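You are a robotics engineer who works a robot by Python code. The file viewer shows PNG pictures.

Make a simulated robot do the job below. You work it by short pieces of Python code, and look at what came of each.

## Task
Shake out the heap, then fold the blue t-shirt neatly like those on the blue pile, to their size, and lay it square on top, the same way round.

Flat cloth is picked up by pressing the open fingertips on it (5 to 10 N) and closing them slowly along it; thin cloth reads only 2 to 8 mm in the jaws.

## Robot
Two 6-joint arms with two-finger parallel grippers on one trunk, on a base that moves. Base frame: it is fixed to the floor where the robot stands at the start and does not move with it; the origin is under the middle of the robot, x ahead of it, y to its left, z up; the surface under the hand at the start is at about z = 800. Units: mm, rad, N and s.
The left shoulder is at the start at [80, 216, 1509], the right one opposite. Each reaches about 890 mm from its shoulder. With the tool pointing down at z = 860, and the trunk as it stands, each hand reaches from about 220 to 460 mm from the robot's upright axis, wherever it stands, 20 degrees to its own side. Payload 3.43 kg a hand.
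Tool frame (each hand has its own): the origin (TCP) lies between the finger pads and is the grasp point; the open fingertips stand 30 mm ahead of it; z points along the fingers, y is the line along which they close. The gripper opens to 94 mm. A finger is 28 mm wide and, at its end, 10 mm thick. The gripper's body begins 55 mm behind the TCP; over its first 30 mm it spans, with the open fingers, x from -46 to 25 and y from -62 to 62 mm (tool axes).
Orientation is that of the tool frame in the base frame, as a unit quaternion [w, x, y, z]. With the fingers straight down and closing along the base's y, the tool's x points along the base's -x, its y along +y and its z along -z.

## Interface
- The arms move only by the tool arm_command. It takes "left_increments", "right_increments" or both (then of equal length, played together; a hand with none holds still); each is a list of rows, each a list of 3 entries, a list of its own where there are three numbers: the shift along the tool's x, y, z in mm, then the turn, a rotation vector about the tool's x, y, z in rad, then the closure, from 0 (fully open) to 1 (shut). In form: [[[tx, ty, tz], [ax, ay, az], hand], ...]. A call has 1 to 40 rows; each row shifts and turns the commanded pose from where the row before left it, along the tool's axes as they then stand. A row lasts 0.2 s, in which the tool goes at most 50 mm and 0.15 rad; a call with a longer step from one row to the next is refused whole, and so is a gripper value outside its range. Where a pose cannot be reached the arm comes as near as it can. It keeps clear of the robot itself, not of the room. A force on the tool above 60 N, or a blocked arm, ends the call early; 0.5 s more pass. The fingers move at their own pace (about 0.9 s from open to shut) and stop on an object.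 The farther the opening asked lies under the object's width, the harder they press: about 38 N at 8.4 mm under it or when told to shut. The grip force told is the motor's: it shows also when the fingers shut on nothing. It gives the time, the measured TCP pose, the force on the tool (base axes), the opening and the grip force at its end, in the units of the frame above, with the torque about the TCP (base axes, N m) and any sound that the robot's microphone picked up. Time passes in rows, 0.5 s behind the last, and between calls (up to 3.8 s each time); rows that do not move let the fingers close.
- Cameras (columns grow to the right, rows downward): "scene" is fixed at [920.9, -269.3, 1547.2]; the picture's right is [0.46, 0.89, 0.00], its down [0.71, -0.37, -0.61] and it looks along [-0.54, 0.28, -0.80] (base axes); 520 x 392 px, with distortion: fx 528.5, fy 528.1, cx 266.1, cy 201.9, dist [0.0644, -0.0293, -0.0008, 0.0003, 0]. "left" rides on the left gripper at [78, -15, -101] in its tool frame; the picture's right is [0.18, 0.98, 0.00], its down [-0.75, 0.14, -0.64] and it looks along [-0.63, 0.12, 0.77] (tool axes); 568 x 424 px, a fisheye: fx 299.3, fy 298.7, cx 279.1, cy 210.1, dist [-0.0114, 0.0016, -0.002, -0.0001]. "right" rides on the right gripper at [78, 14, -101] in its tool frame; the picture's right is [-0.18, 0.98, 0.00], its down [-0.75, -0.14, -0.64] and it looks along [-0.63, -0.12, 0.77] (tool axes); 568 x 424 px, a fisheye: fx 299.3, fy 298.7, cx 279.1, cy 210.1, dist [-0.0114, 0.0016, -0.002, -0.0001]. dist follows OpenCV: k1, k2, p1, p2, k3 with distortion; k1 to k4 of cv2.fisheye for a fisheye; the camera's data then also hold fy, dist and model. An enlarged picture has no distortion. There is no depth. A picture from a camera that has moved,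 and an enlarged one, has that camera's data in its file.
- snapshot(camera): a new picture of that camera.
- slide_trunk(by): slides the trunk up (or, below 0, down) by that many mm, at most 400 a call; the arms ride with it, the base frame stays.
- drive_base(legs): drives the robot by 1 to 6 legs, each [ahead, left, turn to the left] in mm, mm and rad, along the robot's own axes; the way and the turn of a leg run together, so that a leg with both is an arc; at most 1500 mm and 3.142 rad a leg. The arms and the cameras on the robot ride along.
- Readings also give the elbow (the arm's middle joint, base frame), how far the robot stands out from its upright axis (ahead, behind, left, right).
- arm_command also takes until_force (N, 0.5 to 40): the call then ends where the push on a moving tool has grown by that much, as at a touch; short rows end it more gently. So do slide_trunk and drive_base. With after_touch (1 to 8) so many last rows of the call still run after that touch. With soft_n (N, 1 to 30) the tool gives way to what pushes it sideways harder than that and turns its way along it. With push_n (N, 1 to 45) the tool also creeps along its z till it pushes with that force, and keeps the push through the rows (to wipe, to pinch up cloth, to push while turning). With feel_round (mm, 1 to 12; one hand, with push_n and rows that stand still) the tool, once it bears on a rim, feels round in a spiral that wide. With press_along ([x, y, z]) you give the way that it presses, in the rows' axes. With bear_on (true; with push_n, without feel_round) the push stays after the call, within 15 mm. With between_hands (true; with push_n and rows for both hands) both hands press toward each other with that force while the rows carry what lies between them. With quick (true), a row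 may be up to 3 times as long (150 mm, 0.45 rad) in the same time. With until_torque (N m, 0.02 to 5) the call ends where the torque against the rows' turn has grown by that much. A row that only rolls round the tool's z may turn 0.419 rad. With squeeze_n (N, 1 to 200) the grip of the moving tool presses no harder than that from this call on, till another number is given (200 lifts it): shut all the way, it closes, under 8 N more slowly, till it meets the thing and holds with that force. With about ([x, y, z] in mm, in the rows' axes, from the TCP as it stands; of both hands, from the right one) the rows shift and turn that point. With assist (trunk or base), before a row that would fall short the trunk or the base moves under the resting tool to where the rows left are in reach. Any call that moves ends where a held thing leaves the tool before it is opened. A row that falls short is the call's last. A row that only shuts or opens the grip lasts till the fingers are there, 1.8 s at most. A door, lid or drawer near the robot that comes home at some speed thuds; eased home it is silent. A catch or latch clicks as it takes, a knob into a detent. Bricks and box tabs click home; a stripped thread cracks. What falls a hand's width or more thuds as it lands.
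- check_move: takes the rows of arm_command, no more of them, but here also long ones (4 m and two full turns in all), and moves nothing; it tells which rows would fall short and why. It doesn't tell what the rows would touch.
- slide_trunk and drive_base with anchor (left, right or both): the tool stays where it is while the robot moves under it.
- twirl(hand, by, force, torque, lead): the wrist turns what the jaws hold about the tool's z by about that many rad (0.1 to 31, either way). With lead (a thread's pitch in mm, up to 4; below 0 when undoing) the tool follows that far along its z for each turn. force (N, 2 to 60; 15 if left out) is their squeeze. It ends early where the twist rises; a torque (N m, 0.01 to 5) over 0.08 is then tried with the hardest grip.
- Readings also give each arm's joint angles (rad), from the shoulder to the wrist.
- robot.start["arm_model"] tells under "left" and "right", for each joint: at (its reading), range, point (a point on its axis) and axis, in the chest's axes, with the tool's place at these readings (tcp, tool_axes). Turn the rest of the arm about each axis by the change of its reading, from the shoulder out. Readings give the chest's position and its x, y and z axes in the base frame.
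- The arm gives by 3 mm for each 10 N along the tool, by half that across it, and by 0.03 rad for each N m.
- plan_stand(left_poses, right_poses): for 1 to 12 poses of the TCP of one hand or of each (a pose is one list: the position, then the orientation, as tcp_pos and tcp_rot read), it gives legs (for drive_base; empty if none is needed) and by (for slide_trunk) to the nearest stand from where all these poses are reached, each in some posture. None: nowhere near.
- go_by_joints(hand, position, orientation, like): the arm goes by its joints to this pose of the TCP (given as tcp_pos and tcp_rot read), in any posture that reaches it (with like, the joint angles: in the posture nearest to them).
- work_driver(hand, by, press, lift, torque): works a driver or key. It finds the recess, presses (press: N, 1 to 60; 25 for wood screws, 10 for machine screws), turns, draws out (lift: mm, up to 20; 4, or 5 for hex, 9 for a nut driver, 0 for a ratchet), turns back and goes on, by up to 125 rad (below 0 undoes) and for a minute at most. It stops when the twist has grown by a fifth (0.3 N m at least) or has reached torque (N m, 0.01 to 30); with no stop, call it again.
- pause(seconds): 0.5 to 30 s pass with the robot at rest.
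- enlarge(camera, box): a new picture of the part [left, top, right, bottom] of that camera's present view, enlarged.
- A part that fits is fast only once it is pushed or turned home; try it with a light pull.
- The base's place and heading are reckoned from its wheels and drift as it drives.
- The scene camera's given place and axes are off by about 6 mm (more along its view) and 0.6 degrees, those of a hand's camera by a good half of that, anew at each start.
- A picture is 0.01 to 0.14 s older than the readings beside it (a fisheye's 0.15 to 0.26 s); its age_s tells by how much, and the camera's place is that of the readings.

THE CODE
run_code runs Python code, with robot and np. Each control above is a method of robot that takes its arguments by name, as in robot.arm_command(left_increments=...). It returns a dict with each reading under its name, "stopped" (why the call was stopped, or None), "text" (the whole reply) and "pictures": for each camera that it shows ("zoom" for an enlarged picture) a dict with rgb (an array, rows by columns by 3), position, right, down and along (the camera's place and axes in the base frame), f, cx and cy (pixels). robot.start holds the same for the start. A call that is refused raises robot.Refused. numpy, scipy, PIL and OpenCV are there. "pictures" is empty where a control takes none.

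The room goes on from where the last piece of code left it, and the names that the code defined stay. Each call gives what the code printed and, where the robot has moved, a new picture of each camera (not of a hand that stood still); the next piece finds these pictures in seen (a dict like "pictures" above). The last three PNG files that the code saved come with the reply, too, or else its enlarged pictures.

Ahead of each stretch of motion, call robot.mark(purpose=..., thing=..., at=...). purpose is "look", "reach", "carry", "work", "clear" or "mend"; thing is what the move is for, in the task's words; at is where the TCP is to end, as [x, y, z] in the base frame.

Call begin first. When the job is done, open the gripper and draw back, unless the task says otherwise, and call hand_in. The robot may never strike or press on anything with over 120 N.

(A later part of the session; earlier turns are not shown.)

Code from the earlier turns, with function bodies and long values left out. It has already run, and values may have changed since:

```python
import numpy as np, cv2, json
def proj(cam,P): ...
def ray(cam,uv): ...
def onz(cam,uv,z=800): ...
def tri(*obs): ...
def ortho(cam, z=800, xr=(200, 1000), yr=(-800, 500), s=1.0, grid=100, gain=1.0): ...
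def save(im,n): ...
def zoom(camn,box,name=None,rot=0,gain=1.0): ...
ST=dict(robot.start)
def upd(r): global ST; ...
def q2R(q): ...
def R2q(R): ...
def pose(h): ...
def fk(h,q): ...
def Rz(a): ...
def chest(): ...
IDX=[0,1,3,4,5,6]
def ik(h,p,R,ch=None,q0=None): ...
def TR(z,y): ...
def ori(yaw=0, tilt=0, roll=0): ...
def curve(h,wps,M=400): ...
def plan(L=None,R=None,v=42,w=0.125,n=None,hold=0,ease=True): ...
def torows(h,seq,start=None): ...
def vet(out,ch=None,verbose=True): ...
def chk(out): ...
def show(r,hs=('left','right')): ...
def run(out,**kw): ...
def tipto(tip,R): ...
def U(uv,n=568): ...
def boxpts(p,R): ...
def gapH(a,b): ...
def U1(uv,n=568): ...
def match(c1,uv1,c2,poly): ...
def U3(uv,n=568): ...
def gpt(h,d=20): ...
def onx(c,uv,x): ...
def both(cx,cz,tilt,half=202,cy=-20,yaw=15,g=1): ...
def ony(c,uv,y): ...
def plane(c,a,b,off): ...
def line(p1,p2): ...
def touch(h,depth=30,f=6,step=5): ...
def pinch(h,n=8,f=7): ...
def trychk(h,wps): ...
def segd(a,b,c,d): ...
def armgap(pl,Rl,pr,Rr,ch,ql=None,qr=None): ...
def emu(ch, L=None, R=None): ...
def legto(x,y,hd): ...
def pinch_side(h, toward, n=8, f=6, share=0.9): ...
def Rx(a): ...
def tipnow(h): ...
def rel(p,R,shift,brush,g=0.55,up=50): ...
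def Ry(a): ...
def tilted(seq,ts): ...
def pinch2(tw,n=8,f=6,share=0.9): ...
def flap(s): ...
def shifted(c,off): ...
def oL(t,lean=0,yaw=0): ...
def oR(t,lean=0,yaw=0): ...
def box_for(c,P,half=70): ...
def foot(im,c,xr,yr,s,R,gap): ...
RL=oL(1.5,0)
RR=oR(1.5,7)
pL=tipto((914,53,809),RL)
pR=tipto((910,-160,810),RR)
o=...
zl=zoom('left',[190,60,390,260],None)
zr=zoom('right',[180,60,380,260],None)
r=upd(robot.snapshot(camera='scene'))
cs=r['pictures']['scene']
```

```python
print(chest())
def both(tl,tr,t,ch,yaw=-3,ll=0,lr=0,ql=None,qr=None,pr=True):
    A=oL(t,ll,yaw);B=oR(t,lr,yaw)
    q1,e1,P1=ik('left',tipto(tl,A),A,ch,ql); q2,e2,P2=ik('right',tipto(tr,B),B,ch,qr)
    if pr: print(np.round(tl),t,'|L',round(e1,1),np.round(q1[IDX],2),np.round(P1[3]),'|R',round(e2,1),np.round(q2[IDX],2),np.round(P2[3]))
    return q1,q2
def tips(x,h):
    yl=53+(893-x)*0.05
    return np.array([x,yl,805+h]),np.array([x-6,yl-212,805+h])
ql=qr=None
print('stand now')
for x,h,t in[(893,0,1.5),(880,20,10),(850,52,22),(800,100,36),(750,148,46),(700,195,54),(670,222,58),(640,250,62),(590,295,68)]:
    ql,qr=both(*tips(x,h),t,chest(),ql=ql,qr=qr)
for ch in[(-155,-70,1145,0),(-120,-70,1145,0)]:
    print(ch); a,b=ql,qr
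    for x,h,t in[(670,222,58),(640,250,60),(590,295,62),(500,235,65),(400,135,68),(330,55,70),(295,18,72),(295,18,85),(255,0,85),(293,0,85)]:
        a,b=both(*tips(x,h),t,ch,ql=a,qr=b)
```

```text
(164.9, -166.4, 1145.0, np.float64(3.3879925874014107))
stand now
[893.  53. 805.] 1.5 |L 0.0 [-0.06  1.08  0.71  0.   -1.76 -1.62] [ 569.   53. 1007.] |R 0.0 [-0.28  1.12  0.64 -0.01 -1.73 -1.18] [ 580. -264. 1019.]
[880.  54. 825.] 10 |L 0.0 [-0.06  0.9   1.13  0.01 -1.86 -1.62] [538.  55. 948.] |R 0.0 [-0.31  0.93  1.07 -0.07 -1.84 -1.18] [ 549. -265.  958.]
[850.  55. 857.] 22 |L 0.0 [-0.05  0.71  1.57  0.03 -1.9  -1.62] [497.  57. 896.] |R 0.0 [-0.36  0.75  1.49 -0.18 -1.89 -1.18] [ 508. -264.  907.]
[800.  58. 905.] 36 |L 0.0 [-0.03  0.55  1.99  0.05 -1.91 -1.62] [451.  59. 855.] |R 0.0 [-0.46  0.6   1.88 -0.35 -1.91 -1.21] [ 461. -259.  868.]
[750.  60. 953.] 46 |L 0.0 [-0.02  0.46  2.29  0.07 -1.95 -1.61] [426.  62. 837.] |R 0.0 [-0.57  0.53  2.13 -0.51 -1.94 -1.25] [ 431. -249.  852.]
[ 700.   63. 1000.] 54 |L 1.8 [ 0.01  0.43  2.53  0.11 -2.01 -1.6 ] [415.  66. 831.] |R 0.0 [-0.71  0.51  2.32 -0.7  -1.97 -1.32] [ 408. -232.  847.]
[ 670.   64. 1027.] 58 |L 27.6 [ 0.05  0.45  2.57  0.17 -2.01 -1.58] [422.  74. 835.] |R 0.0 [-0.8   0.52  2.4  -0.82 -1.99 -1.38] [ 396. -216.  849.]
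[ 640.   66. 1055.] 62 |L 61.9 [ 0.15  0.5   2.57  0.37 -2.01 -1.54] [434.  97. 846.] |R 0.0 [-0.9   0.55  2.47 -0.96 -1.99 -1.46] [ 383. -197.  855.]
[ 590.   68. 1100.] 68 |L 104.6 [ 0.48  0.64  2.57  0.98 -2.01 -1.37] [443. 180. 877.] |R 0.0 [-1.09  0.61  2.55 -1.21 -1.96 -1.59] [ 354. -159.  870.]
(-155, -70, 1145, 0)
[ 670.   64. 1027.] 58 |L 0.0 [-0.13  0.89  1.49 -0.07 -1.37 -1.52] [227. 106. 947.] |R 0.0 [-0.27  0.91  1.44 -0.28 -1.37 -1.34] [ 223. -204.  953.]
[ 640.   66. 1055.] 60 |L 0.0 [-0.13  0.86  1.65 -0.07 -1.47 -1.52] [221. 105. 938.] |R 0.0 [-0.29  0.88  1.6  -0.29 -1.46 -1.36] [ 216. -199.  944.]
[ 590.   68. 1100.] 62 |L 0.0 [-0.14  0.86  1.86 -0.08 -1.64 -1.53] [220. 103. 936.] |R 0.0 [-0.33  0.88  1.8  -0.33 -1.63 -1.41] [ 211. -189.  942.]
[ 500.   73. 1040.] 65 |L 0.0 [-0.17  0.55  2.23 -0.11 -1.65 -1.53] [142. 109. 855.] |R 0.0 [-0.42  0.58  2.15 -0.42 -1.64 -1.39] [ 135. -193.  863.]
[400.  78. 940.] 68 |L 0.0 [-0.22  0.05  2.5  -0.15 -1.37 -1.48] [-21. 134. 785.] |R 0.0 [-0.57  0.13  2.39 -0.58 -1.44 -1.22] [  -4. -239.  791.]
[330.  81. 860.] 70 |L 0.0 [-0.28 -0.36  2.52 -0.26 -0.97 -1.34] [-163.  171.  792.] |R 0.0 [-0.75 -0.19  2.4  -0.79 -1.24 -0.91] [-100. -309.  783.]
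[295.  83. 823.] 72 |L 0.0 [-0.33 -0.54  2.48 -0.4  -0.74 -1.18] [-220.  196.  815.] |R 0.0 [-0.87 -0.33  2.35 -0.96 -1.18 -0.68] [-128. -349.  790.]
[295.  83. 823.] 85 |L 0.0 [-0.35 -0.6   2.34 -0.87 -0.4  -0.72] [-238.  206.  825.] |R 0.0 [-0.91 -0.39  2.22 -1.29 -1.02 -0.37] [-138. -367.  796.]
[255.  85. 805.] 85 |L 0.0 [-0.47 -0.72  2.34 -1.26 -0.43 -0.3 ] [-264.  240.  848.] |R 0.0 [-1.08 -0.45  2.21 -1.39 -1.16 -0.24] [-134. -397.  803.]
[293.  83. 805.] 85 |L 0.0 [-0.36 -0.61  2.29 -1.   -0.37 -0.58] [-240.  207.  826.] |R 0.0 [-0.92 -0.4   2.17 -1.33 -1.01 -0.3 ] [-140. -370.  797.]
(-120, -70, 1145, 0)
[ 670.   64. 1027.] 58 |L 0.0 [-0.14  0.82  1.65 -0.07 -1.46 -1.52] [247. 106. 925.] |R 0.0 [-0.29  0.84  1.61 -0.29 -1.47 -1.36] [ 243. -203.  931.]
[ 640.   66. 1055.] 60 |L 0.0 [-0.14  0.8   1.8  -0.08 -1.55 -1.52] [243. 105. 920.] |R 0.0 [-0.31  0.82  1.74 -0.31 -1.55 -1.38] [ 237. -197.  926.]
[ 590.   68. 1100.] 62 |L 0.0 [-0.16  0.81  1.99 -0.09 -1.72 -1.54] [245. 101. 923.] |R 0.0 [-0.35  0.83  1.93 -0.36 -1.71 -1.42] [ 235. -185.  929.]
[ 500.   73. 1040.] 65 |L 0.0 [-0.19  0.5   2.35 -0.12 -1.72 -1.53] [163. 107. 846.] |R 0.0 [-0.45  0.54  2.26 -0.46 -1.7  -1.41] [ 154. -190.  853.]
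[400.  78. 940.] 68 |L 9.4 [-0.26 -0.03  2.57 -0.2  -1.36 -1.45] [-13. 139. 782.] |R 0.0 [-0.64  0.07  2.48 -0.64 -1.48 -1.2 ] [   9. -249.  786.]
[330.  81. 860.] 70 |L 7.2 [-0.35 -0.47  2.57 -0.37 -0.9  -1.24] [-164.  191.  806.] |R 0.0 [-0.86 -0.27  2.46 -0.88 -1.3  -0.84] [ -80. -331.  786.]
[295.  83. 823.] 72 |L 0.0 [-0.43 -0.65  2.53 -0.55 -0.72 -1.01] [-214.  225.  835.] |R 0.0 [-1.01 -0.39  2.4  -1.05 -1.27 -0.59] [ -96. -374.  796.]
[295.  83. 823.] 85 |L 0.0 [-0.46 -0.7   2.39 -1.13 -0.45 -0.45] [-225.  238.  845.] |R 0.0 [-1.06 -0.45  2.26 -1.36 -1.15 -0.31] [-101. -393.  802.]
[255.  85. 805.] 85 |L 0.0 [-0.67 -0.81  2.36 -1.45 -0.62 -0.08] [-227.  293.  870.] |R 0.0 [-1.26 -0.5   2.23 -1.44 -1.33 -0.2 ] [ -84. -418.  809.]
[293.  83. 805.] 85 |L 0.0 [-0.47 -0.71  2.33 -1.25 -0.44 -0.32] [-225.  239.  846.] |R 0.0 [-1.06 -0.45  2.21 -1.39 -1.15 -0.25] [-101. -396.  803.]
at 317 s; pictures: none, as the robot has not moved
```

```python
c0=chest()
ql,qr=both(*tips(868,32),14,c0,yaw=0,lr=5)
for zt in(1300,1340):
    ch=(c0[0],c0[1],zt,c0[3]); print(ch); a,b=ql,qr
    for x,h,t in[(868,32,14),(800,100,24),(750,148,32),(700,195,40),(670,222,45),(640,250,50),(600,285,56)]:
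        a,b=both(*tips(x,h),t,ch,ql=a,qr=b,yaw=-1,lr=3)
    for ch in[(-165,-60,zt,-2)]:
        print(ch)
        for x,h,t in[(700,195,40),(670,222,45),(640,250,50),(590,295,55),(500,235,60),(400,135,65),(330,55,70),(295,18,72),(295,18,85),(255,0,85),(293,0,85),(293,0,70)]:
            a,b=both(*tips(x,h),t,ch,ql=a,qr=b)
```

```text
[868.  54. 837.] 14 |L 0.0 [-0.06  0.82  1.31  0.   -1.89 -1.57] [523.  54. 926.] |R 0.0 [-0.29  0.83  1.29 -0.   -1.86 -1.23] [ 533. -277.  929.]
(164.9, -166.4, 1300, np.float64(3.3879925874014107))
[868.  54. 837.] 14 |L 0.0 [-0.06  0.69  1.05  0.   -1.5  -1.59] [ 492.   54. 1045.] |R 0.0 [-0.3   0.72  1.01 -0.04 -1.48 -1.2 ] [ 506. -282. 1052.]
[800.  58. 905.] 24 |L 0.0 [-0.05  0.42  1.7   0.01 -1.7  -1.6 ] [414.  56. 985.] |R 0.0 [-0.39  0.47  1.63 -0.14 -1.69 -1.16] [ 434. -292.  993.]
[750.  60. 953.] 32 |L 0.0 [-0.04  0.28  2.04  0.02 -1.76 -1.6 ] [368.  57. 962.] |R 0.0 [-0.48  0.34  1.94 -0.24 -1.77 -1.14] [ 392. -297.  972.]
[ 700.   63. 1000.] 40 |L 0.0 [-0.02  0.17  2.33  0.04 -1.8  -1.6 ] [328.  57. 949.] |R 0.0 [-0.59  0.26  2.19 -0.38 -1.82 -1.13] [ 359. -299.  959.]
[ 670.   64. 1027.] 45 |L 0.0 [-0.01  0.1   2.48  0.05 -1.8  -1.61] [305.  57. 943.] |R 0.0 [-0.68  0.21  2.32 -0.48 -1.84 -1.13] [ 341. -301.  954.]
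[ 640.   66. 1055.] 50 |L 19.1 [ 0.01  0.08  2.57  0.08 -1.81 -1.61] [299.  58. 942.] |R 0.0 [-0.78  0.19  2.42 -0.61 -1.86 -1.14] [ 326. -300.  951.]
[ 600.   68. 1090.] 56 |L 72.3 [ 0.12  0.16  2.57  0.25 -1.9  -1.63] [326.  71. 949.] |R 0.0 [-0.95  0.17  2.54 -0.79 -1.88 -1.16] [ 309. -295.  949.]
(-165, -60, 1300, -2)
[ 700.   63. 1000.] 40 |L 0.0 [-0.1   0.96  0.91 -0.05 -1.17 -1.49] [ 237.  111. 1122.] |R 0.0 [-0.25  1.05  0.73 -0.19 -1.1  -1.28] [ 232. -208. 1151.]
[ 670.   64. 1027.] 45 |L 0.0 [-0.1   0.81  1.24 -0.06 -1.27 -1.49] [ 208.  113. 1078.] |R 0.0 [-0.27  0.88  1.12 -0.21 -1.23 -1.3 ] [ 201. -209. 1097.]
[ 640.   66. 1055.] 50 |L 0.0 [-0.11  0.71  1.49 -0.07 -1.33 -1.49] [ 184.  115. 1050.] |R 0.0 [-0.29  0.77  1.38 -0.24 -1.3  -1.31] [ 176. -209. 1065.]
[ 590.   68. 1100.] 55 |L 0.0 [-0.12  0.62  1.78 -0.09 -1.44 -1.5 ] [ 159.  116. 1026.] |R 0.0 [-0.32  0.67  1.68 -0.28 -1.42 -1.33] [ 150. -206. 1039.]
[ 500.   73. 1040.] 60 |L 0.0 [-0.15  0.26  2.09 -0.12 -1.31 -1.47] [ 50. 129. 960.] |R 0.0 [-0.41  0.33  1.98 -0.38 -1.33 -1.25] [  50. -223.  970.]
[400.  78. 940.] 65 |L 0.0 [-0.2  -0.18  2.2  -0.21 -0.9  -1.36] [-107.  160.  937.] |R 0.0 [-0.55 -0.07  2.08 -0.6  -1.04 -0.97] [ -82. -272.  936.]
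[330.  81. 860.] 70 |L 0.0 [-0.28 -0.45  2.08 -0.54 -0.48 -0.99] [-195.  190.  957.] |R 0.0 [-0.72 -0.29  1.97 -0.98 -0.85 -0.49] [-145. -320.  942.]
[295.  83. 823.] 72 |L 0.0 [-0.34 -0.53  1.99 -0.97 -0.37 -0.53] [-218.  207.  969.] |R 0.0 [-0.83 -0.35  1.88 -1.2  -0.87 -0.21] [-156. -342.  947.]
[295.  83. 823.] 85 |L 0.0 [-0.36 -0.51  1.8  -2.05 -0.38  0.54] [-212.  208.  966.] |R 0.0 [-0.86 -0.33  1.7  -1.63 -0.88  0.2 ] [-150. -340.  946.]
[255.  85. 805.] 85 |L 0.0 [-0.48 -0.58  1.77 -2.08 -0.53  0.62] [-224.  235.  977.] |R 0.0 [-1.02 -0.38  1.66 -1.64 -1.04  0.28] [-147. -361.  950.]
[293.  83. 805.] 85 |L 0.0 [-0.36 -0.5   1.74 -2.15 -0.42  0.66] [-207.  207.  964.] |R 0.0 [-0.87 -0.32  1.63 -1.67 -0.89  0.27] [-146. -337.  945.]
[293.  83. 805.] 70 |L 0.0 [-0.33 -0.52  1.95 -0.95 -0.37 -0.55] [-216.  206.  967.] |R 0.0 [-0.82 -0.34  1.84 -1.17 -0.86 -0.21] [-154. -340.  947.]
(164.9, -166.4, 1340, np.float64(3.3879925874014107))
[868.  54. 837.] 14 |L 0.0 [-0.06  0.69  0.93  0.01 -1.38 -1.59] [ 492.   54. 1085.] |R 0.0 [-0.3   0.72  0.88 -0.04 -1.35 -1.19] [ 507. -282. 1093.]
[800.  58. 905.] 24 |L 0.0 [-0.05  0.38  1.63  0.01 -1.59 -1.6 ] [ 401.   56. 1018.] |R 0.0 [-0.39  0.43  1.56 -0.14 -1.58 -1.15] [ 423. -297. 1026.]
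[750.  60. 953.] 32 |L 0.0 [-0.04  0.22  1.98  0.02 -1.64 -1.6 ] [347.  56. 995.] |R 0.0 [-0.48  0.29  1.88 -0.24 -1.65 -1.12] [ 376. -306. 1003.]
[ 700.   63. 1000.] 40 |L 0.0 [-0.02  0.08  2.27  0.04 -1.66 -1.61] [298.  56. 982.] |R 0.0 [-0.59  0.18  2.14 -0.37 -1.7  -1.09] [ 338. -315.  990.]
[ 670.   64. 1027.] 45 |L 0.0 [-0.01 -0.    2.43  0.05 -1.64 -1.61] [268.  55. 978.] |R 0.0 [-0.68  0.13  2.27 -0.47 -1.71 -1.07] [ 318. -321.  985.]
[ 640.   66. 1055.] 50 |L 2.3 [ 0.01 -0.08  2.57  0.07 -1.62 -1.62] [240.  54. 976.] |R 0.0 [-0.78  0.08  2.38 -0.59 -1.73 -1.06] [ 302. -326.  982.]
[ 600.   68. 1090.] 56 |L 56.0 [ 0.11 -0.15  2.57  0.21 -1.45 -1.7 ] [215.  51. 976.] |R 0.0 [-0.95  0.05  2.49 -0.76 -1.76 -1.04] [ 287. -331.  980.]
(-165, -60, 1340, -2)
[ 700.   63. 1000.] 40 |L 0.0 [-0.1   0.94  0.83 -0.06 -1.07 -1.48] [ 233.  112. 1155.] |R 0.0 [-0.25  1.04  0.62 -0.2  -0.99 -1.25] [ 231. -209. 1188.]
[ 670.   64. 1027.] 45 |L 0.0 [-0.1   0.77  1.19 -0.06 -1.18 -1.49] [ 199.  115. 1107.] |R 0.0 [-0.27  0.84  1.06 -0.22 -1.14 -1.28] [ 194. -211. 1126.]
[ 640.   66. 1055.] 50 |L 0.0 [-0.11  0.66  1.44 -0.07 -1.23 -1.49] [ 171.  117. 1077.] |R 0.0 [-0.29  0.72  1.33 -0.25 -1.21 -1.28] [ 165. -212. 1092.]
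[ 590.   68. 1100.] 55 |L 0.0 [-0.12  0.55  1.75 -0.09 -1.35 -1.49] [ 140.  119. 1050.] |R 0.0 [-0.32  0.6   1.65 -0.29 -1.33 -1.3 ] [ 133. -211. 1063.]
[ 500.   73. 1040.] 60 |L 0.0 [-0.15  0.2   2.03 -0.12 -1.19 -1.46] [ 28. 133. 992.] |R 0.0 [-0.41  0.27  1.93 -0.39 -1.22 -1.21] [  31. -230. 1001.]
[400.  78. 940.] 65 |L 0.0 [-0.2  -0.21  2.09 -0.24 -0.77 -1.32] [-118.  162.  978.] |R 0.0 [-0.55 -0.1   1.98 -0.65 -0.93 -0.88] [ -91. -277.  976.]
[330.  81. 860.] 70 |L 0.0 [-0.28 -0.43  1.95 -0.69 -0.38 -0.83] [-190.  189.  996.] |R 0.0 [-0.72 -0.28  1.84 -1.08 -0.79 -0.35] [-143. -319.  982.]
[295.  83. 823.] 72 |L 0.0 [-0.34 -0.5   1.84 -1.26 -0.32 -0.22] [-209.  204. 1004.] |R 0.0 [-0.83 -0.33  1.73 -1.3  -0.83 -0.06] [-150. -336.  985.]
[295.  83. 823.] 85 |L 0.0 [-0.36 -0.46  1.64 -2.27 -0.45  0.78] [-197.  202.  999.] |R 0.0 [-0.86 -0.29  1.53 -1.73 -0.89  0.36] [-139. -329.  983.]
[255.  85. 805.] 85 |L 0.0 [-0.48 -0.52  1.6  -2.23 -0.59  0.8 ] [-208.  226. 1008.] |R 0.0 [-1.02 -0.33  1.49 -1.71 -1.05  0.42] [-138. -346.  985.]
[293.  83. 805.] 85 |L 0.0 [-0.36 -0.44  1.56 -2.34 -0.49  0.87] [-190.  200.  997.] |R 0.0 [-0.87 -0.27  1.45 -1.77 -0.91  0.43] [-134. -324.  981.]
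[293.  83. 805.] 70 |L 0.0 [-0.33 -0.49  1.8  -1.23 -0.32 -0.24] [-205.  202. 1002.] |R 0.0 [-0.82 -0.32  1.69 -1.28 -0.82 -0.05] [-148. -333.  984.]
at 317 s; pictures: none, as the robot has not moved
```

```python
def poses(lst,yaw=-3):
    L=[];R=[]
    for x,h,t in lst:
        a,b=tips(x,h); A=oL(t,0,yaw);B=oR(t,0,yaw); L.append((tipto(a,A),A)); R.append((tipto(b,B),B))
    return L,R
for ch in[(-185,-60,1145,-2)]:
    # the emulation keeps the present trunk height, so shift the poses down instead
    for zt in(1290,):
        L,R=poses([(680,212,45),(590,295,55),(500,235,60),(400,135,65),(330,55,70),(295,18,72),(255,10,72),(255,0,80),(293,0,80)])
        print(emu((ch[0],ch[1],zt,ch[3]),L,R))
```

```text
every row is in reach
at 317 s; pictures: scene
```

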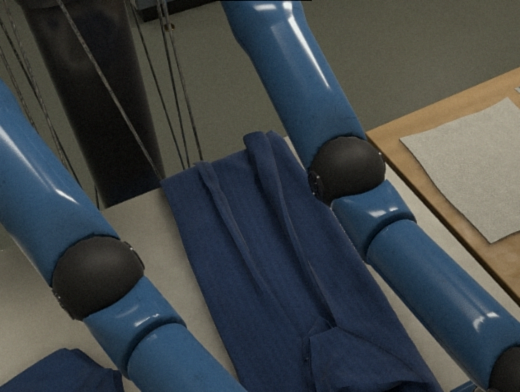

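```python
def tips(x,h):
    yl=53+(893-x)*0.045
    return np.array([x,yl,805+h]),np.array([x-5,yl-212.5,805+h])
def wp(x,h,t,yaw=0,lr=0,g=1):
    a,b=tips(x,h); A=oL(t,0,yaw);B=oR(t,lr,yaw); return (tipto(a,A),A,g),(tipto(b,B),B,g)
w=[wp(889,12,5,0,6.5),wp(868,34,15,0,5)]
o=plan(L=[x[0] for x in w],R=[x[1] for x in w],v=20)
for h in o: o[h]=[(*pose(h),1)]+o[h]
vet(o); r=chk(o)
if 'every row' in r['text']:
    robot.mark(purpose='work',thing='fold the blue t-shirt in half, collar end toward the hem',at=[270.0,80.0,835.0])
    r=run(o)
    if ST['left_finger_gap']>1.5 and ST['right_finger_gap']>1.5 and not r['stopped']:
        r=upd(robot.slide_trunk(by=145,anchor='both')); show(r); print(chest())
    print(tipnow('left'),tipnow('right'))
```

```text
left rows 6 ik err 0.0 dq 0.23 elbow zmin 924 q [-0.06  0.82  0.    1.33  0.   -1.89 -1.57] elbow [521.  54. 924.]
right rows 6 ik err 0.0 dq 0.21 elbow zmin 927 q [-0.29  0.83  0.    1.31 -0.01 -1.86 -1.24] elbow [ 531. -277.  927.]
check: every row is in reach
stopped: None clock 318.1
  left [859.9, 54.0, 864.9] F [0.7, 0.3, 0.2] gap 2.8 grip 29.9
  right [855.1, -160.9, 863.9] F [0.9, 0.8, -1.1] gap 4.3 grip 38.7
stopped: None clock 320.8
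  left [860.7, 54.5, 863.6] F [0.2, 0.5, 0.0] gap 2.8 grip 29.9
  right [854.9, -161.1, 862.8] F [-0.3, 1.9, -0.7] gap 4.3 grip 38.1
(165.9, -166.1, 1289.7, np.float64(3.3940510323205126))
[868.15056897  54.35778265 834.54025471] [ 862.45961522 -158.46591515  833.88782584]
at 321 s; pictures: scene, right, left
```

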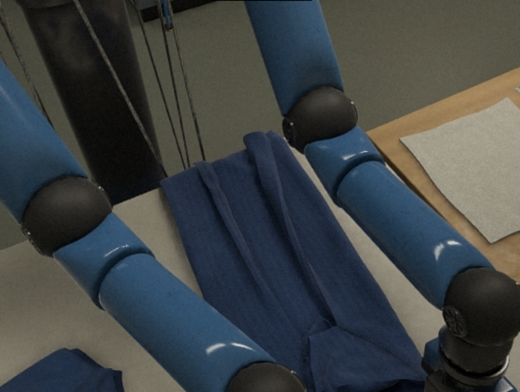

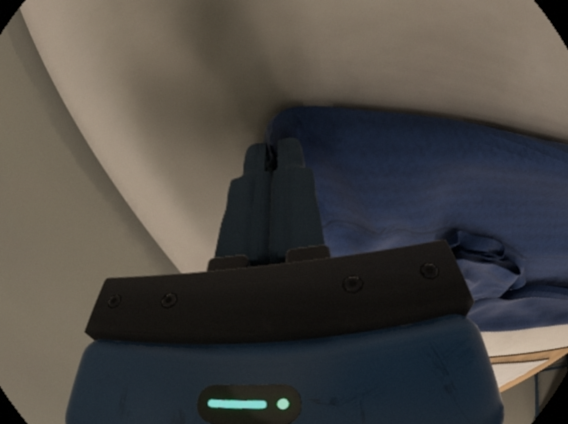

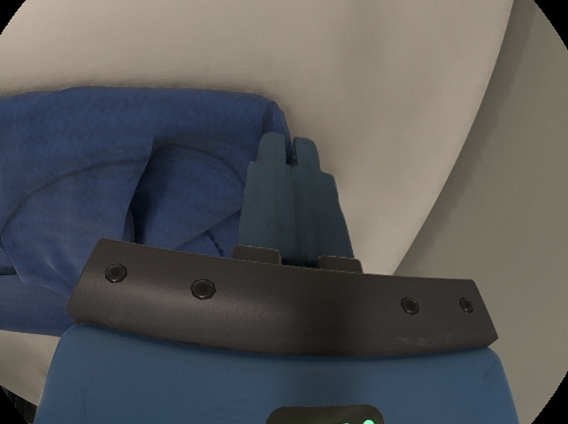

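```python
w=[wp(800,102,25,-0.5,4),wp(740,161,35,-1,3),wp(685,215,44,-1.5,2)]
o=plan(L=[x[0] for x in w],R=[x[1] for x in w],v=32)
vet(o); r=chk(o)
if 'every row' in r['text']:
    r=run(o); print(tipnow('left'),tipnow('right'))
    cs=robot.snapshot(camera='scene')['pictures']['scene']
    save(cv2.resize(np.clip(cs['rgb']*1.3,0,255).astype(np.uint8),None,fx=2,fy=2,interpolation=cv2.INTER_CUBIC),'sc')
```

```text
left rows 12 ik err 0.0 dq 0.18 elbow zmin 937 q [-0.02  0.15  0.    2.44  0.05 -1.83 -1.61] elbow [325.  58. 937.]
right rows 12 ik err 0.0 dq 0.16 elbow zmin 949 q [-0.65  0.26  0.    2.27 -0.48 -1.86 -1.15] elbow [ 356. -292.  949.]
check: every row is in reach
stopped: None clock 323.8
  left [663.4, 61.1, 1041.9] F [2.2, -1.1, 0.0] gap 2.8 grip 29.5
  right [658.7, -149.8, 1041.6] F [1.5, 0.8, -1.1] gap 4.0 grip 37.8
[ 684.21751503   60.77549556 1020.3007925 ] [ 679.5492369  -149.36065056 1020.03344504]
at 324 s; pictures: scene, right, left, sc.png
```

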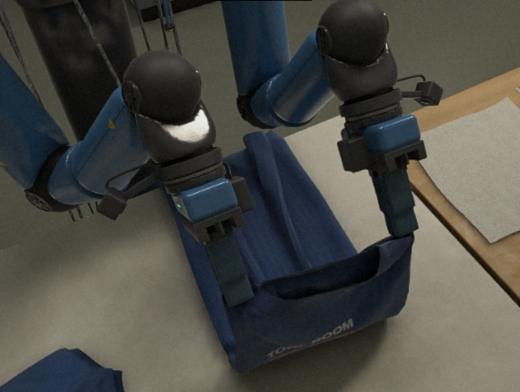

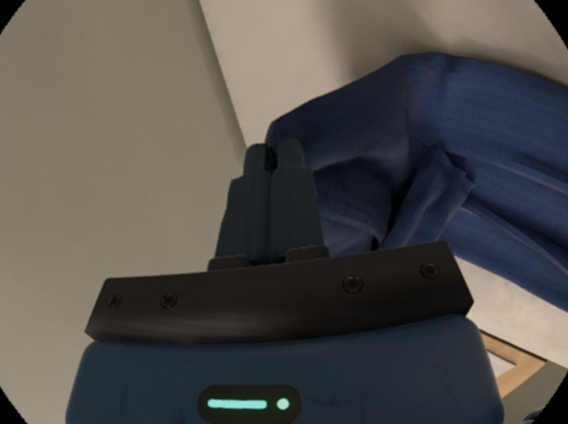

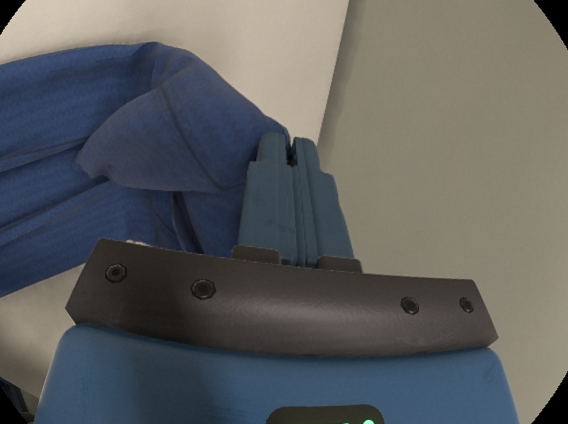

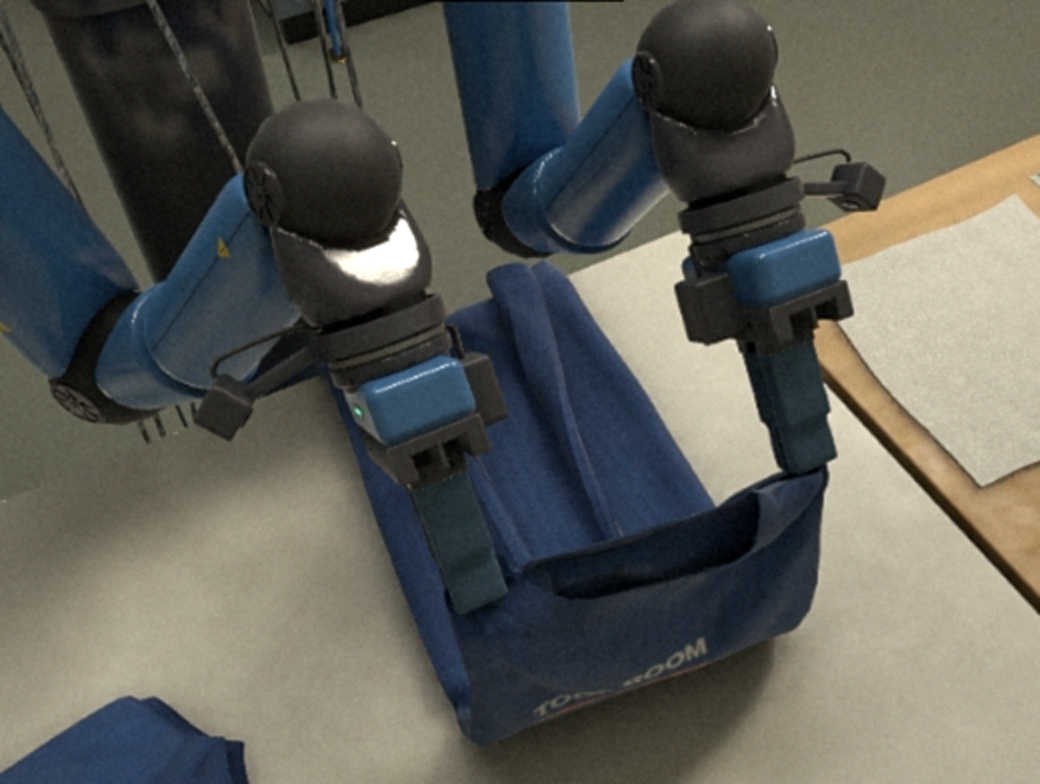

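```python
lg=legto(-185,-60,-2); print(lg)
r=upd(robot.drive_base(legs=[lg],anchor='both')); show(r); print(chest()); print(tipnow('left'),tipnow('right'))
cs=robot.snapshot(camera='scene')['pictures']['scene']
save(cv2.resize(np.clip(cs['rgb']*1.3,0,255).astype(np.uint8),None,fx=2,fy=2,interpolation=cv2.INTER_CUBIC),'sc')
```

```text
[-349.8136975273749, 110.3028327032727, -0.09414395053459201]
stopped: None clock 331.8
  left [665.1, 75.4, 1042.1] F [-0.6, -1.1, 0.4] gap 2.8 grip 30.0
  right [663.2, -136.4, 1041.7] F [-0.7, 1.0, 1.7] gap 4.0 grip 38.3
(-181.2, -59.1, 1289.6, np.float64(-1.1173495323943128))
[ 685.94800635   75.25687867 1020.52825581] [ 684.07276442 -135.63719818 1020.16524114]
at 333 s; pictures: scene, right, left, sc.png
```

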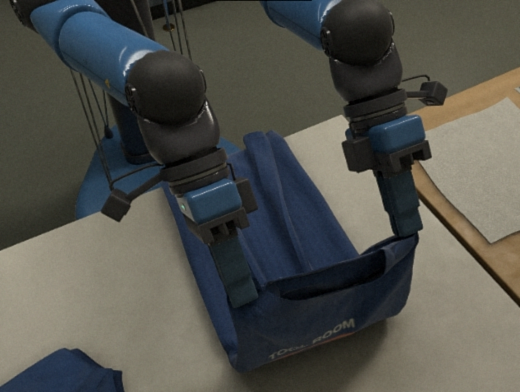

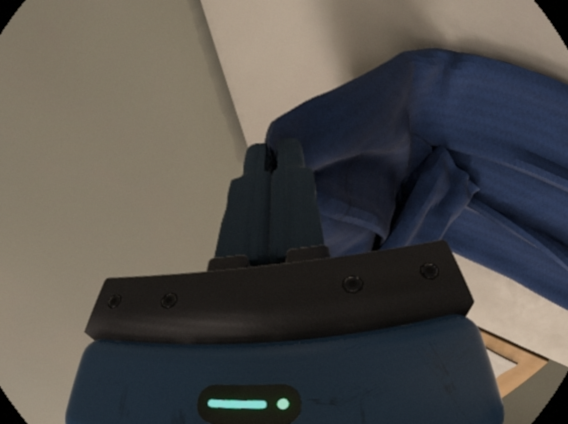

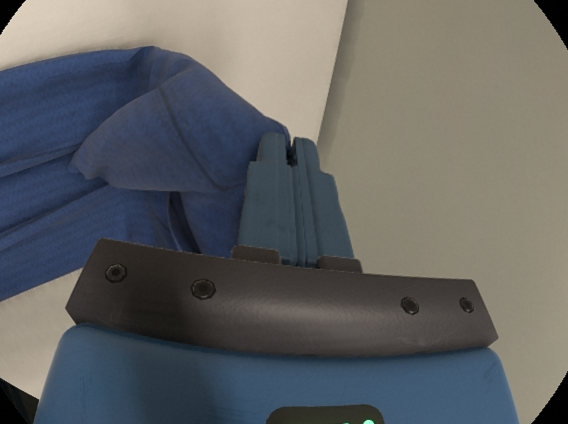

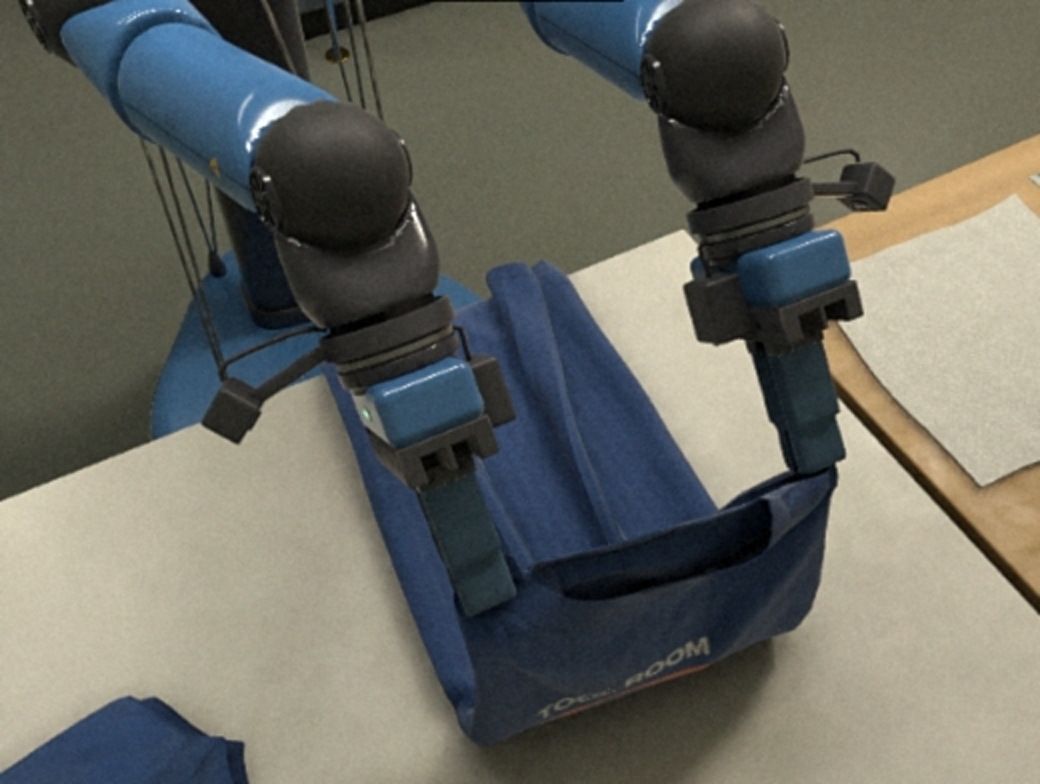

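```python
def fingerpts(h):
    p,R=pose(h); g=ST[h+'_finger_gap']/2
    sg=np.sign(R[2,1])  # upper finger
    return [p+R[:,2]*30+R[:,1]*sg*(g+10)+R[:,0]*b for b in(-14,14)]
ims=[];ZZ={}
for h in('right','left'):
    P=fingerpts(h); z=zoom('scene',box_for(cs,np.mean(P,0)+[-15,0,15],40)); ZZ[h]=z
    im=np.clip(z['rgb']*1.8,0,255).astype(np.uint8)
    for q in P:
        u=proj(z,q); cv2.circle(im,(int(u[0]),int(u[1])),3,(255,0,0),-1); print(h,np.round(q),np.round(u))
    ims.append(im)
save(np.hstack(ims),'z'); print(ims[0].shape)
```

```text
right [ 693. -122. 1029.] [348. 259.]
right [ 693. -150. 1028.] [237. 315.]
left [ 694.   61. 1028.] [238. 300.]
left [ 694.   89. 1029.] [331. 257.]
(392, 520, 3)
at 333 s; pictures: z.png
```

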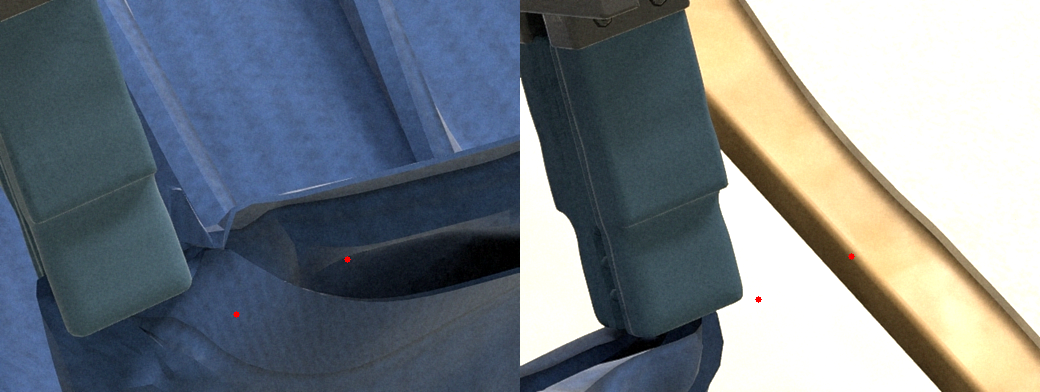

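```python
obs={'right':[(68,330),(188,277)],'left':[(630-520,330),(741-520,288)]}
offs=[]
for h in obs:
    P=np.mean(fingerpts(h),0); Q=np.mean([onz(ZZ[h],u,P[2]) for u in obs[h]],0); print(h,np.round(P),np.round(Q),np.round(P-Q)); offs.append(P-Q)
cl=seen['left'];cr=seen['right']
save(np.hstack([ortho(shifted(cs,(0,0,0)),806,(200,800),(-250,200),1.4,50,1.3),ortho(cl,806,(200,800),(-250,200),1.4,50,1.3),ortho(cr,806,(200,800),(-250,200),1.4,50,1.3)]),'os')
```

```text
right [ 693. -136. 1029.] [ 680. -170. 1029.] [13. 34.  0.]
left [ 694.   75. 1028.] [ 688.   44. 1028.] [ 6. 31.  0.]
at 333 s; pictures: os.png
```

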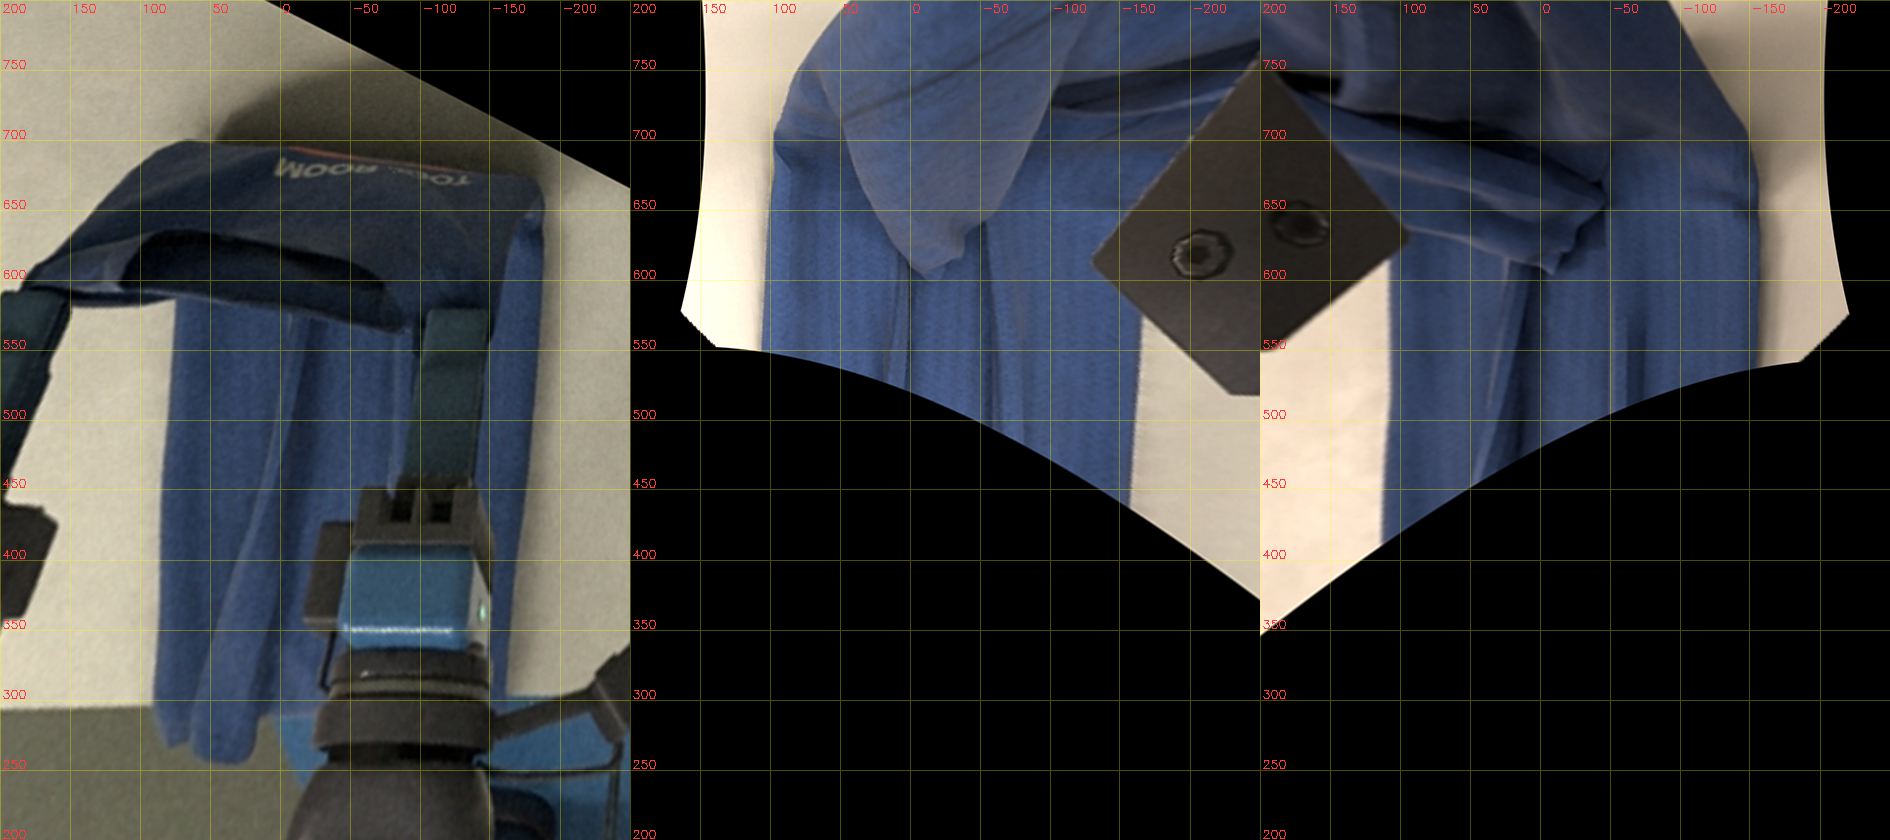

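```python
def wp2(x,h,t,yc,dx,yaw=-2,lr=0,g=1,half=105.5):
    a=np.array([x,yc+half,805+h]); b=np.array([x-dx,yc-half,805+h]); A=oL(t,0,yaw);B=oR(t,lr,yaw); return (tipto(a,A),A,g),(tipto(b,B),B,g)
w=[wp2(632,266,50,-29,6,-1.5,1),wp2(592,294,55,-28,8),wp2(550,282,58,-26,9),wp2(500,243,61,-24,10),wp2(410,153,65,-20,10),wp2(350,90,67,-17,10)]
o=plan(L=[x[0] for x in w],R=[x[1] for x in w],v=32)
vet(o); r=chk(o)
if 'every row' in r['text']:
    r=run(o); print(tipnow('left'),tipnow('right'))
    cs=robot.snapshot(camera='scene')['pictures']['scene']
    z=zoom('scene',[110,80,430,350],'sc',0,1.4)
```

```text
left rows 19 ik err 0.0 dq 0.15 elbow zmin 926 q [-0.23 -0.31  0.    2.17 -0.3  -0.72 -1.25] elbow [-172.  174.  934.]
right rows 19 ik err 0.0 dq 0.17 elbow zmin 926 q [-0.63 -0.19  0.    2.07 -0.75 -0.95 -0.78] elbow [-133. -296.  927.]
check: every row is in reach
stopped: None clock 337.4
  left [322.2, 88.8, 907.1] F [-0.2, -0.9, -0.2] gap 2.8 grip 29.8
  right [312.4, -121.9, 906.8] F [1.1, 2.0, 0.4] gap 4.0 grip 37.7
[349.7483562   87.90918021 895.25540163] [ 340.00315724 -122.99291999  895.10080191]
at 338 s; pictures: scene, right, left, sc.png
```

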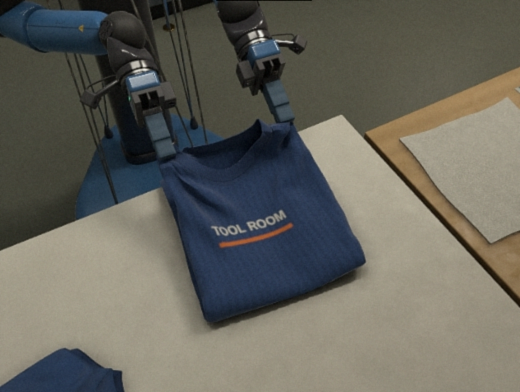

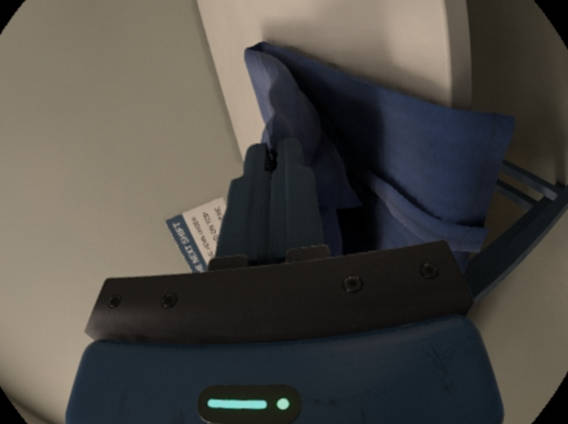

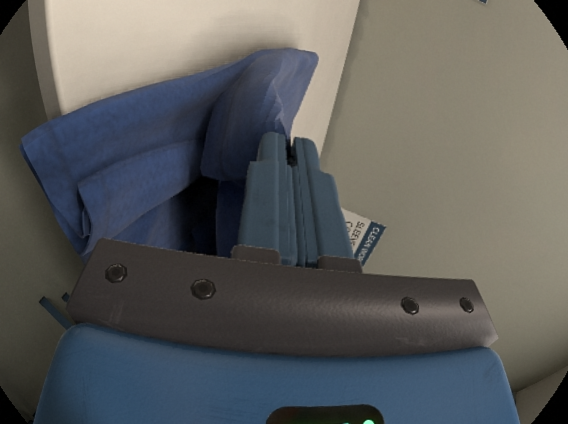

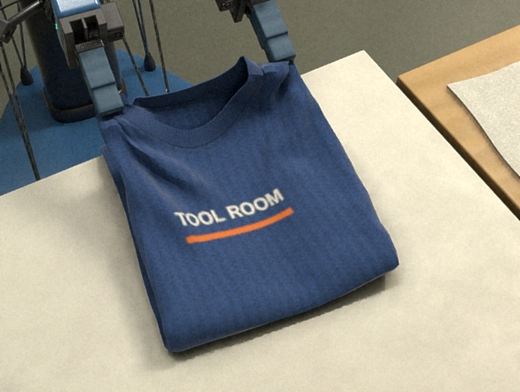

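```python
cl1=seen['left'];cr1=seen['right']; cs1=cs
zl1=zoom('left',[0,20,200,220],'zl',1,1.3); zr1=zoom('right',[368,0,568,200],'zr',3,1.5)
save(np.hstack([ortho(cs,812,(200,700),(-250,200),1.4,50,1.3),ortho(cl1,800,(200,700),(-250,200),1.4,50,1.3),ortho(cr1,800,(200,700),(-250,200),1.4,50,1.3)]),'os')
print(cl1['position'],cr1['position'],zl1['rgb'].shape)
```

```text
[226.2 170.  934. ] [ 211.  -196.6  933.3] (568, 568, 3)
at 338 s; pictures: zl.png, zr.png, os.png
```

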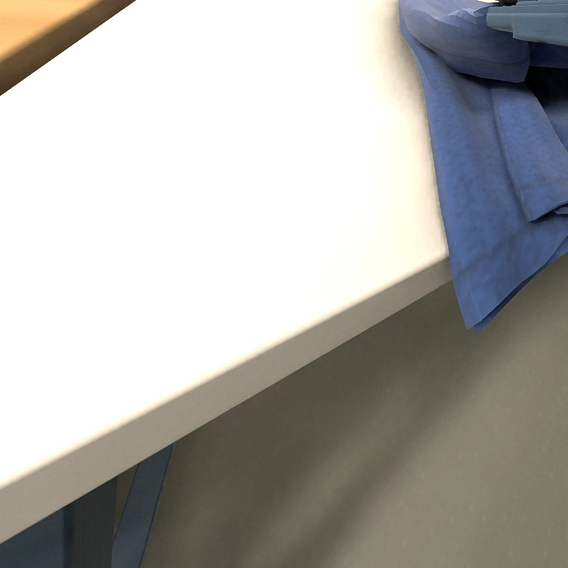

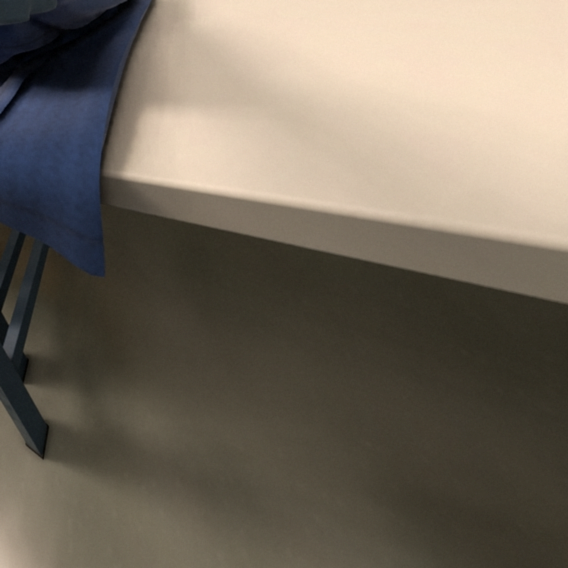

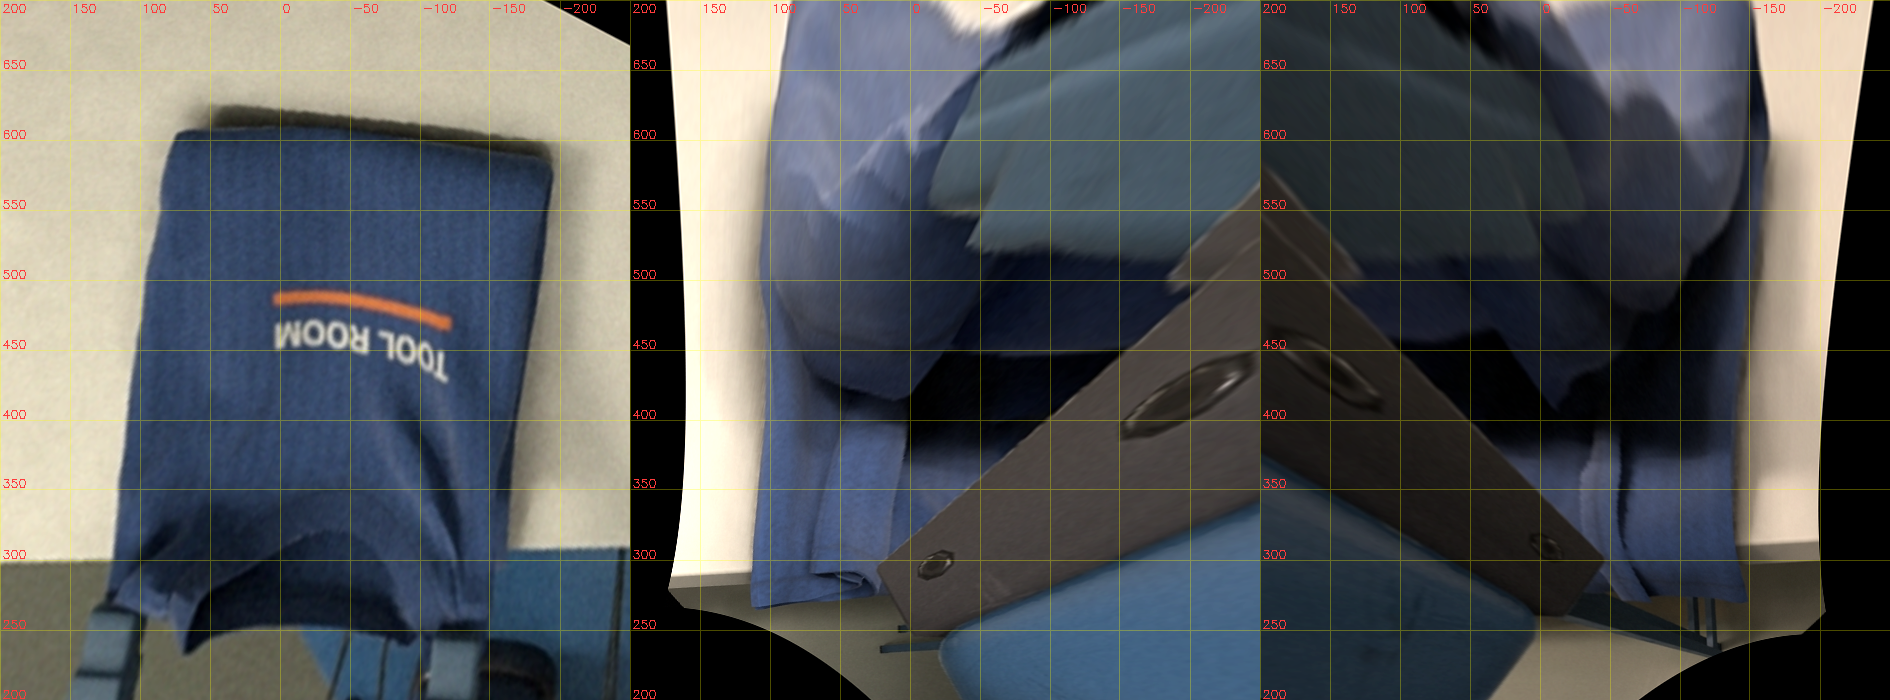

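```python
w=[wp2(322,86,68,-15,9),wp2(303,68,70,-14,8)]
o=plan(L=[x[0] for x in w],R=[x[1] for x in w],v=14)
vet(o); r=chk(o)
if 'every row' in r['text']:
    r=run(o); print(tipnow('left'),tipnow('right'))
    cs=robot.snapshot(camera='scene')['pictures']['scene']; cl2=r['pictures']['left']; cr2=r['pictures']['right']
    z=zoom('scene',[110,80,430,350],'sc',0,1.4)
    save(np.hstack([ortho(cs,812,(200,700),(-250,200),1.4,50,1.3),ortho(cl2,800,(200,700),(-250,200),1.4,50,1.3),ortho(cr2,800,(200,700),(-250,200),1.4,50,1.3)]),'os')
```

```text
left rows 7 ik err 0.0 dq 0.06 elbow zmin 934 q [-0.28 -0.47  0.    2.17 -0.49 -0.54 -1.05] elbow [-223.  193.  950.]
right rows 7 ik err 0.0 dq 0.07 elbow zmin 927 q [-0.76 -0.31  0.    2.06 -0.96 -0.93 -0.53] elbow [-161. -327.  933.]
check: every row is in reach
stopped: None clock 339.5
  left [274.9, 92.0, 883.1] F [0.8, -1.4, 0.7] gap 2.8 grip 29.7
  right [266.3, -118.9, 883.3] F [1.6, 1.9, 2.7] gap 4.0 grip 37.8
[303.07275442  90.90165402 872.84868083] [ 294.41766411 -119.77795372  872.87761244]
Traceback (most recent call last):
  File "code132", line 6, in <module>
    cs=robot.snapshot(camera='scene')['pictures']['scene']; cl2=r['pictures']['left']; cr2=r['pictures']['right']
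                                                                ~~~~~~~~~~~~~^^^^^^^^
KeyError: 'left'
at 340 s; pictures: scene, right, left
```

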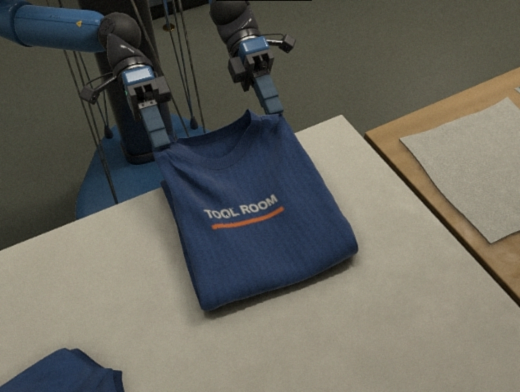

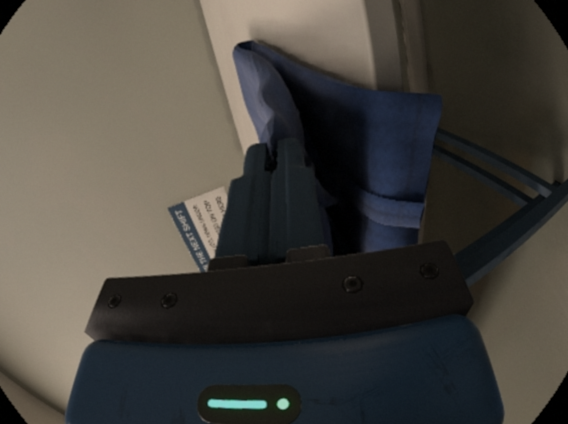

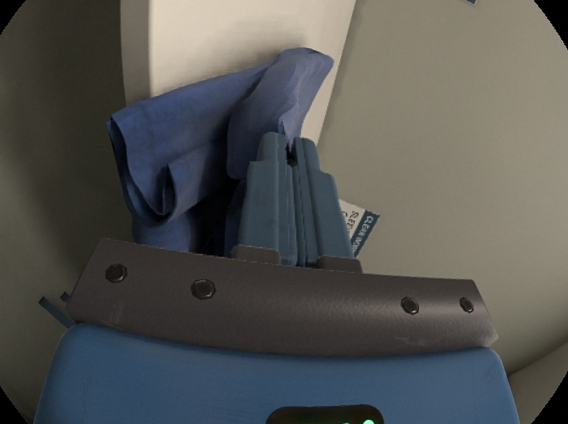

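```python
cl2=seen['left']; cr2=seen['right']
z=zoom('scene',[110,80,430,350],'sc',0,1.4)
save(np.hstack([ortho(cs,812,(200,700),(-250,200),1.4,50,1.3),ortho(cl2,800,(200,700),(-250,200),1.4,50,1.3),ortho(cr2,800,(200,700),(-250,200),1.4,50,1.3)]),'os')
print('left hem corner',tri((cl1,(21,139)),(cl2,(109,121))))
print('right hem corner',tri((cr1,(514,119)),(cr2,(442,97))))
for nm,c,us in(('L1',cl1,[(58,112),(50,30)]),('L2',cl2,[(151,98),(151,20)]),('R1',cr1,[(452,104),(446,20)]),('R2',cr2,[(377,87),(367,20)])):
    print(nm,[np.round(onz(c,u,800)) for u in us])
```

```text
left hem corner (array([270.57394694, 106.52713505, 787.72442658]), [1.0165954438586828, 1.016595443858688])
right hem corner (array([ 285.25827877, -135.02926982,  766.50110879]), [0.5113499358048192, 0.5113499358048591])
L1 [array([290., 116., 800.]), array([291., 156., 800.])]
L2 [array([291., 113., 800.]), array([290., 155., 800.])]
R1 [array([ 310., -142.,  800.]), array([ 313., -188.,  800.])]
R2 [array([ 308., -142.,  800.]), array([ 311., -183.,  800.])]
at 340 s; pictures: sc.png, os.png
```

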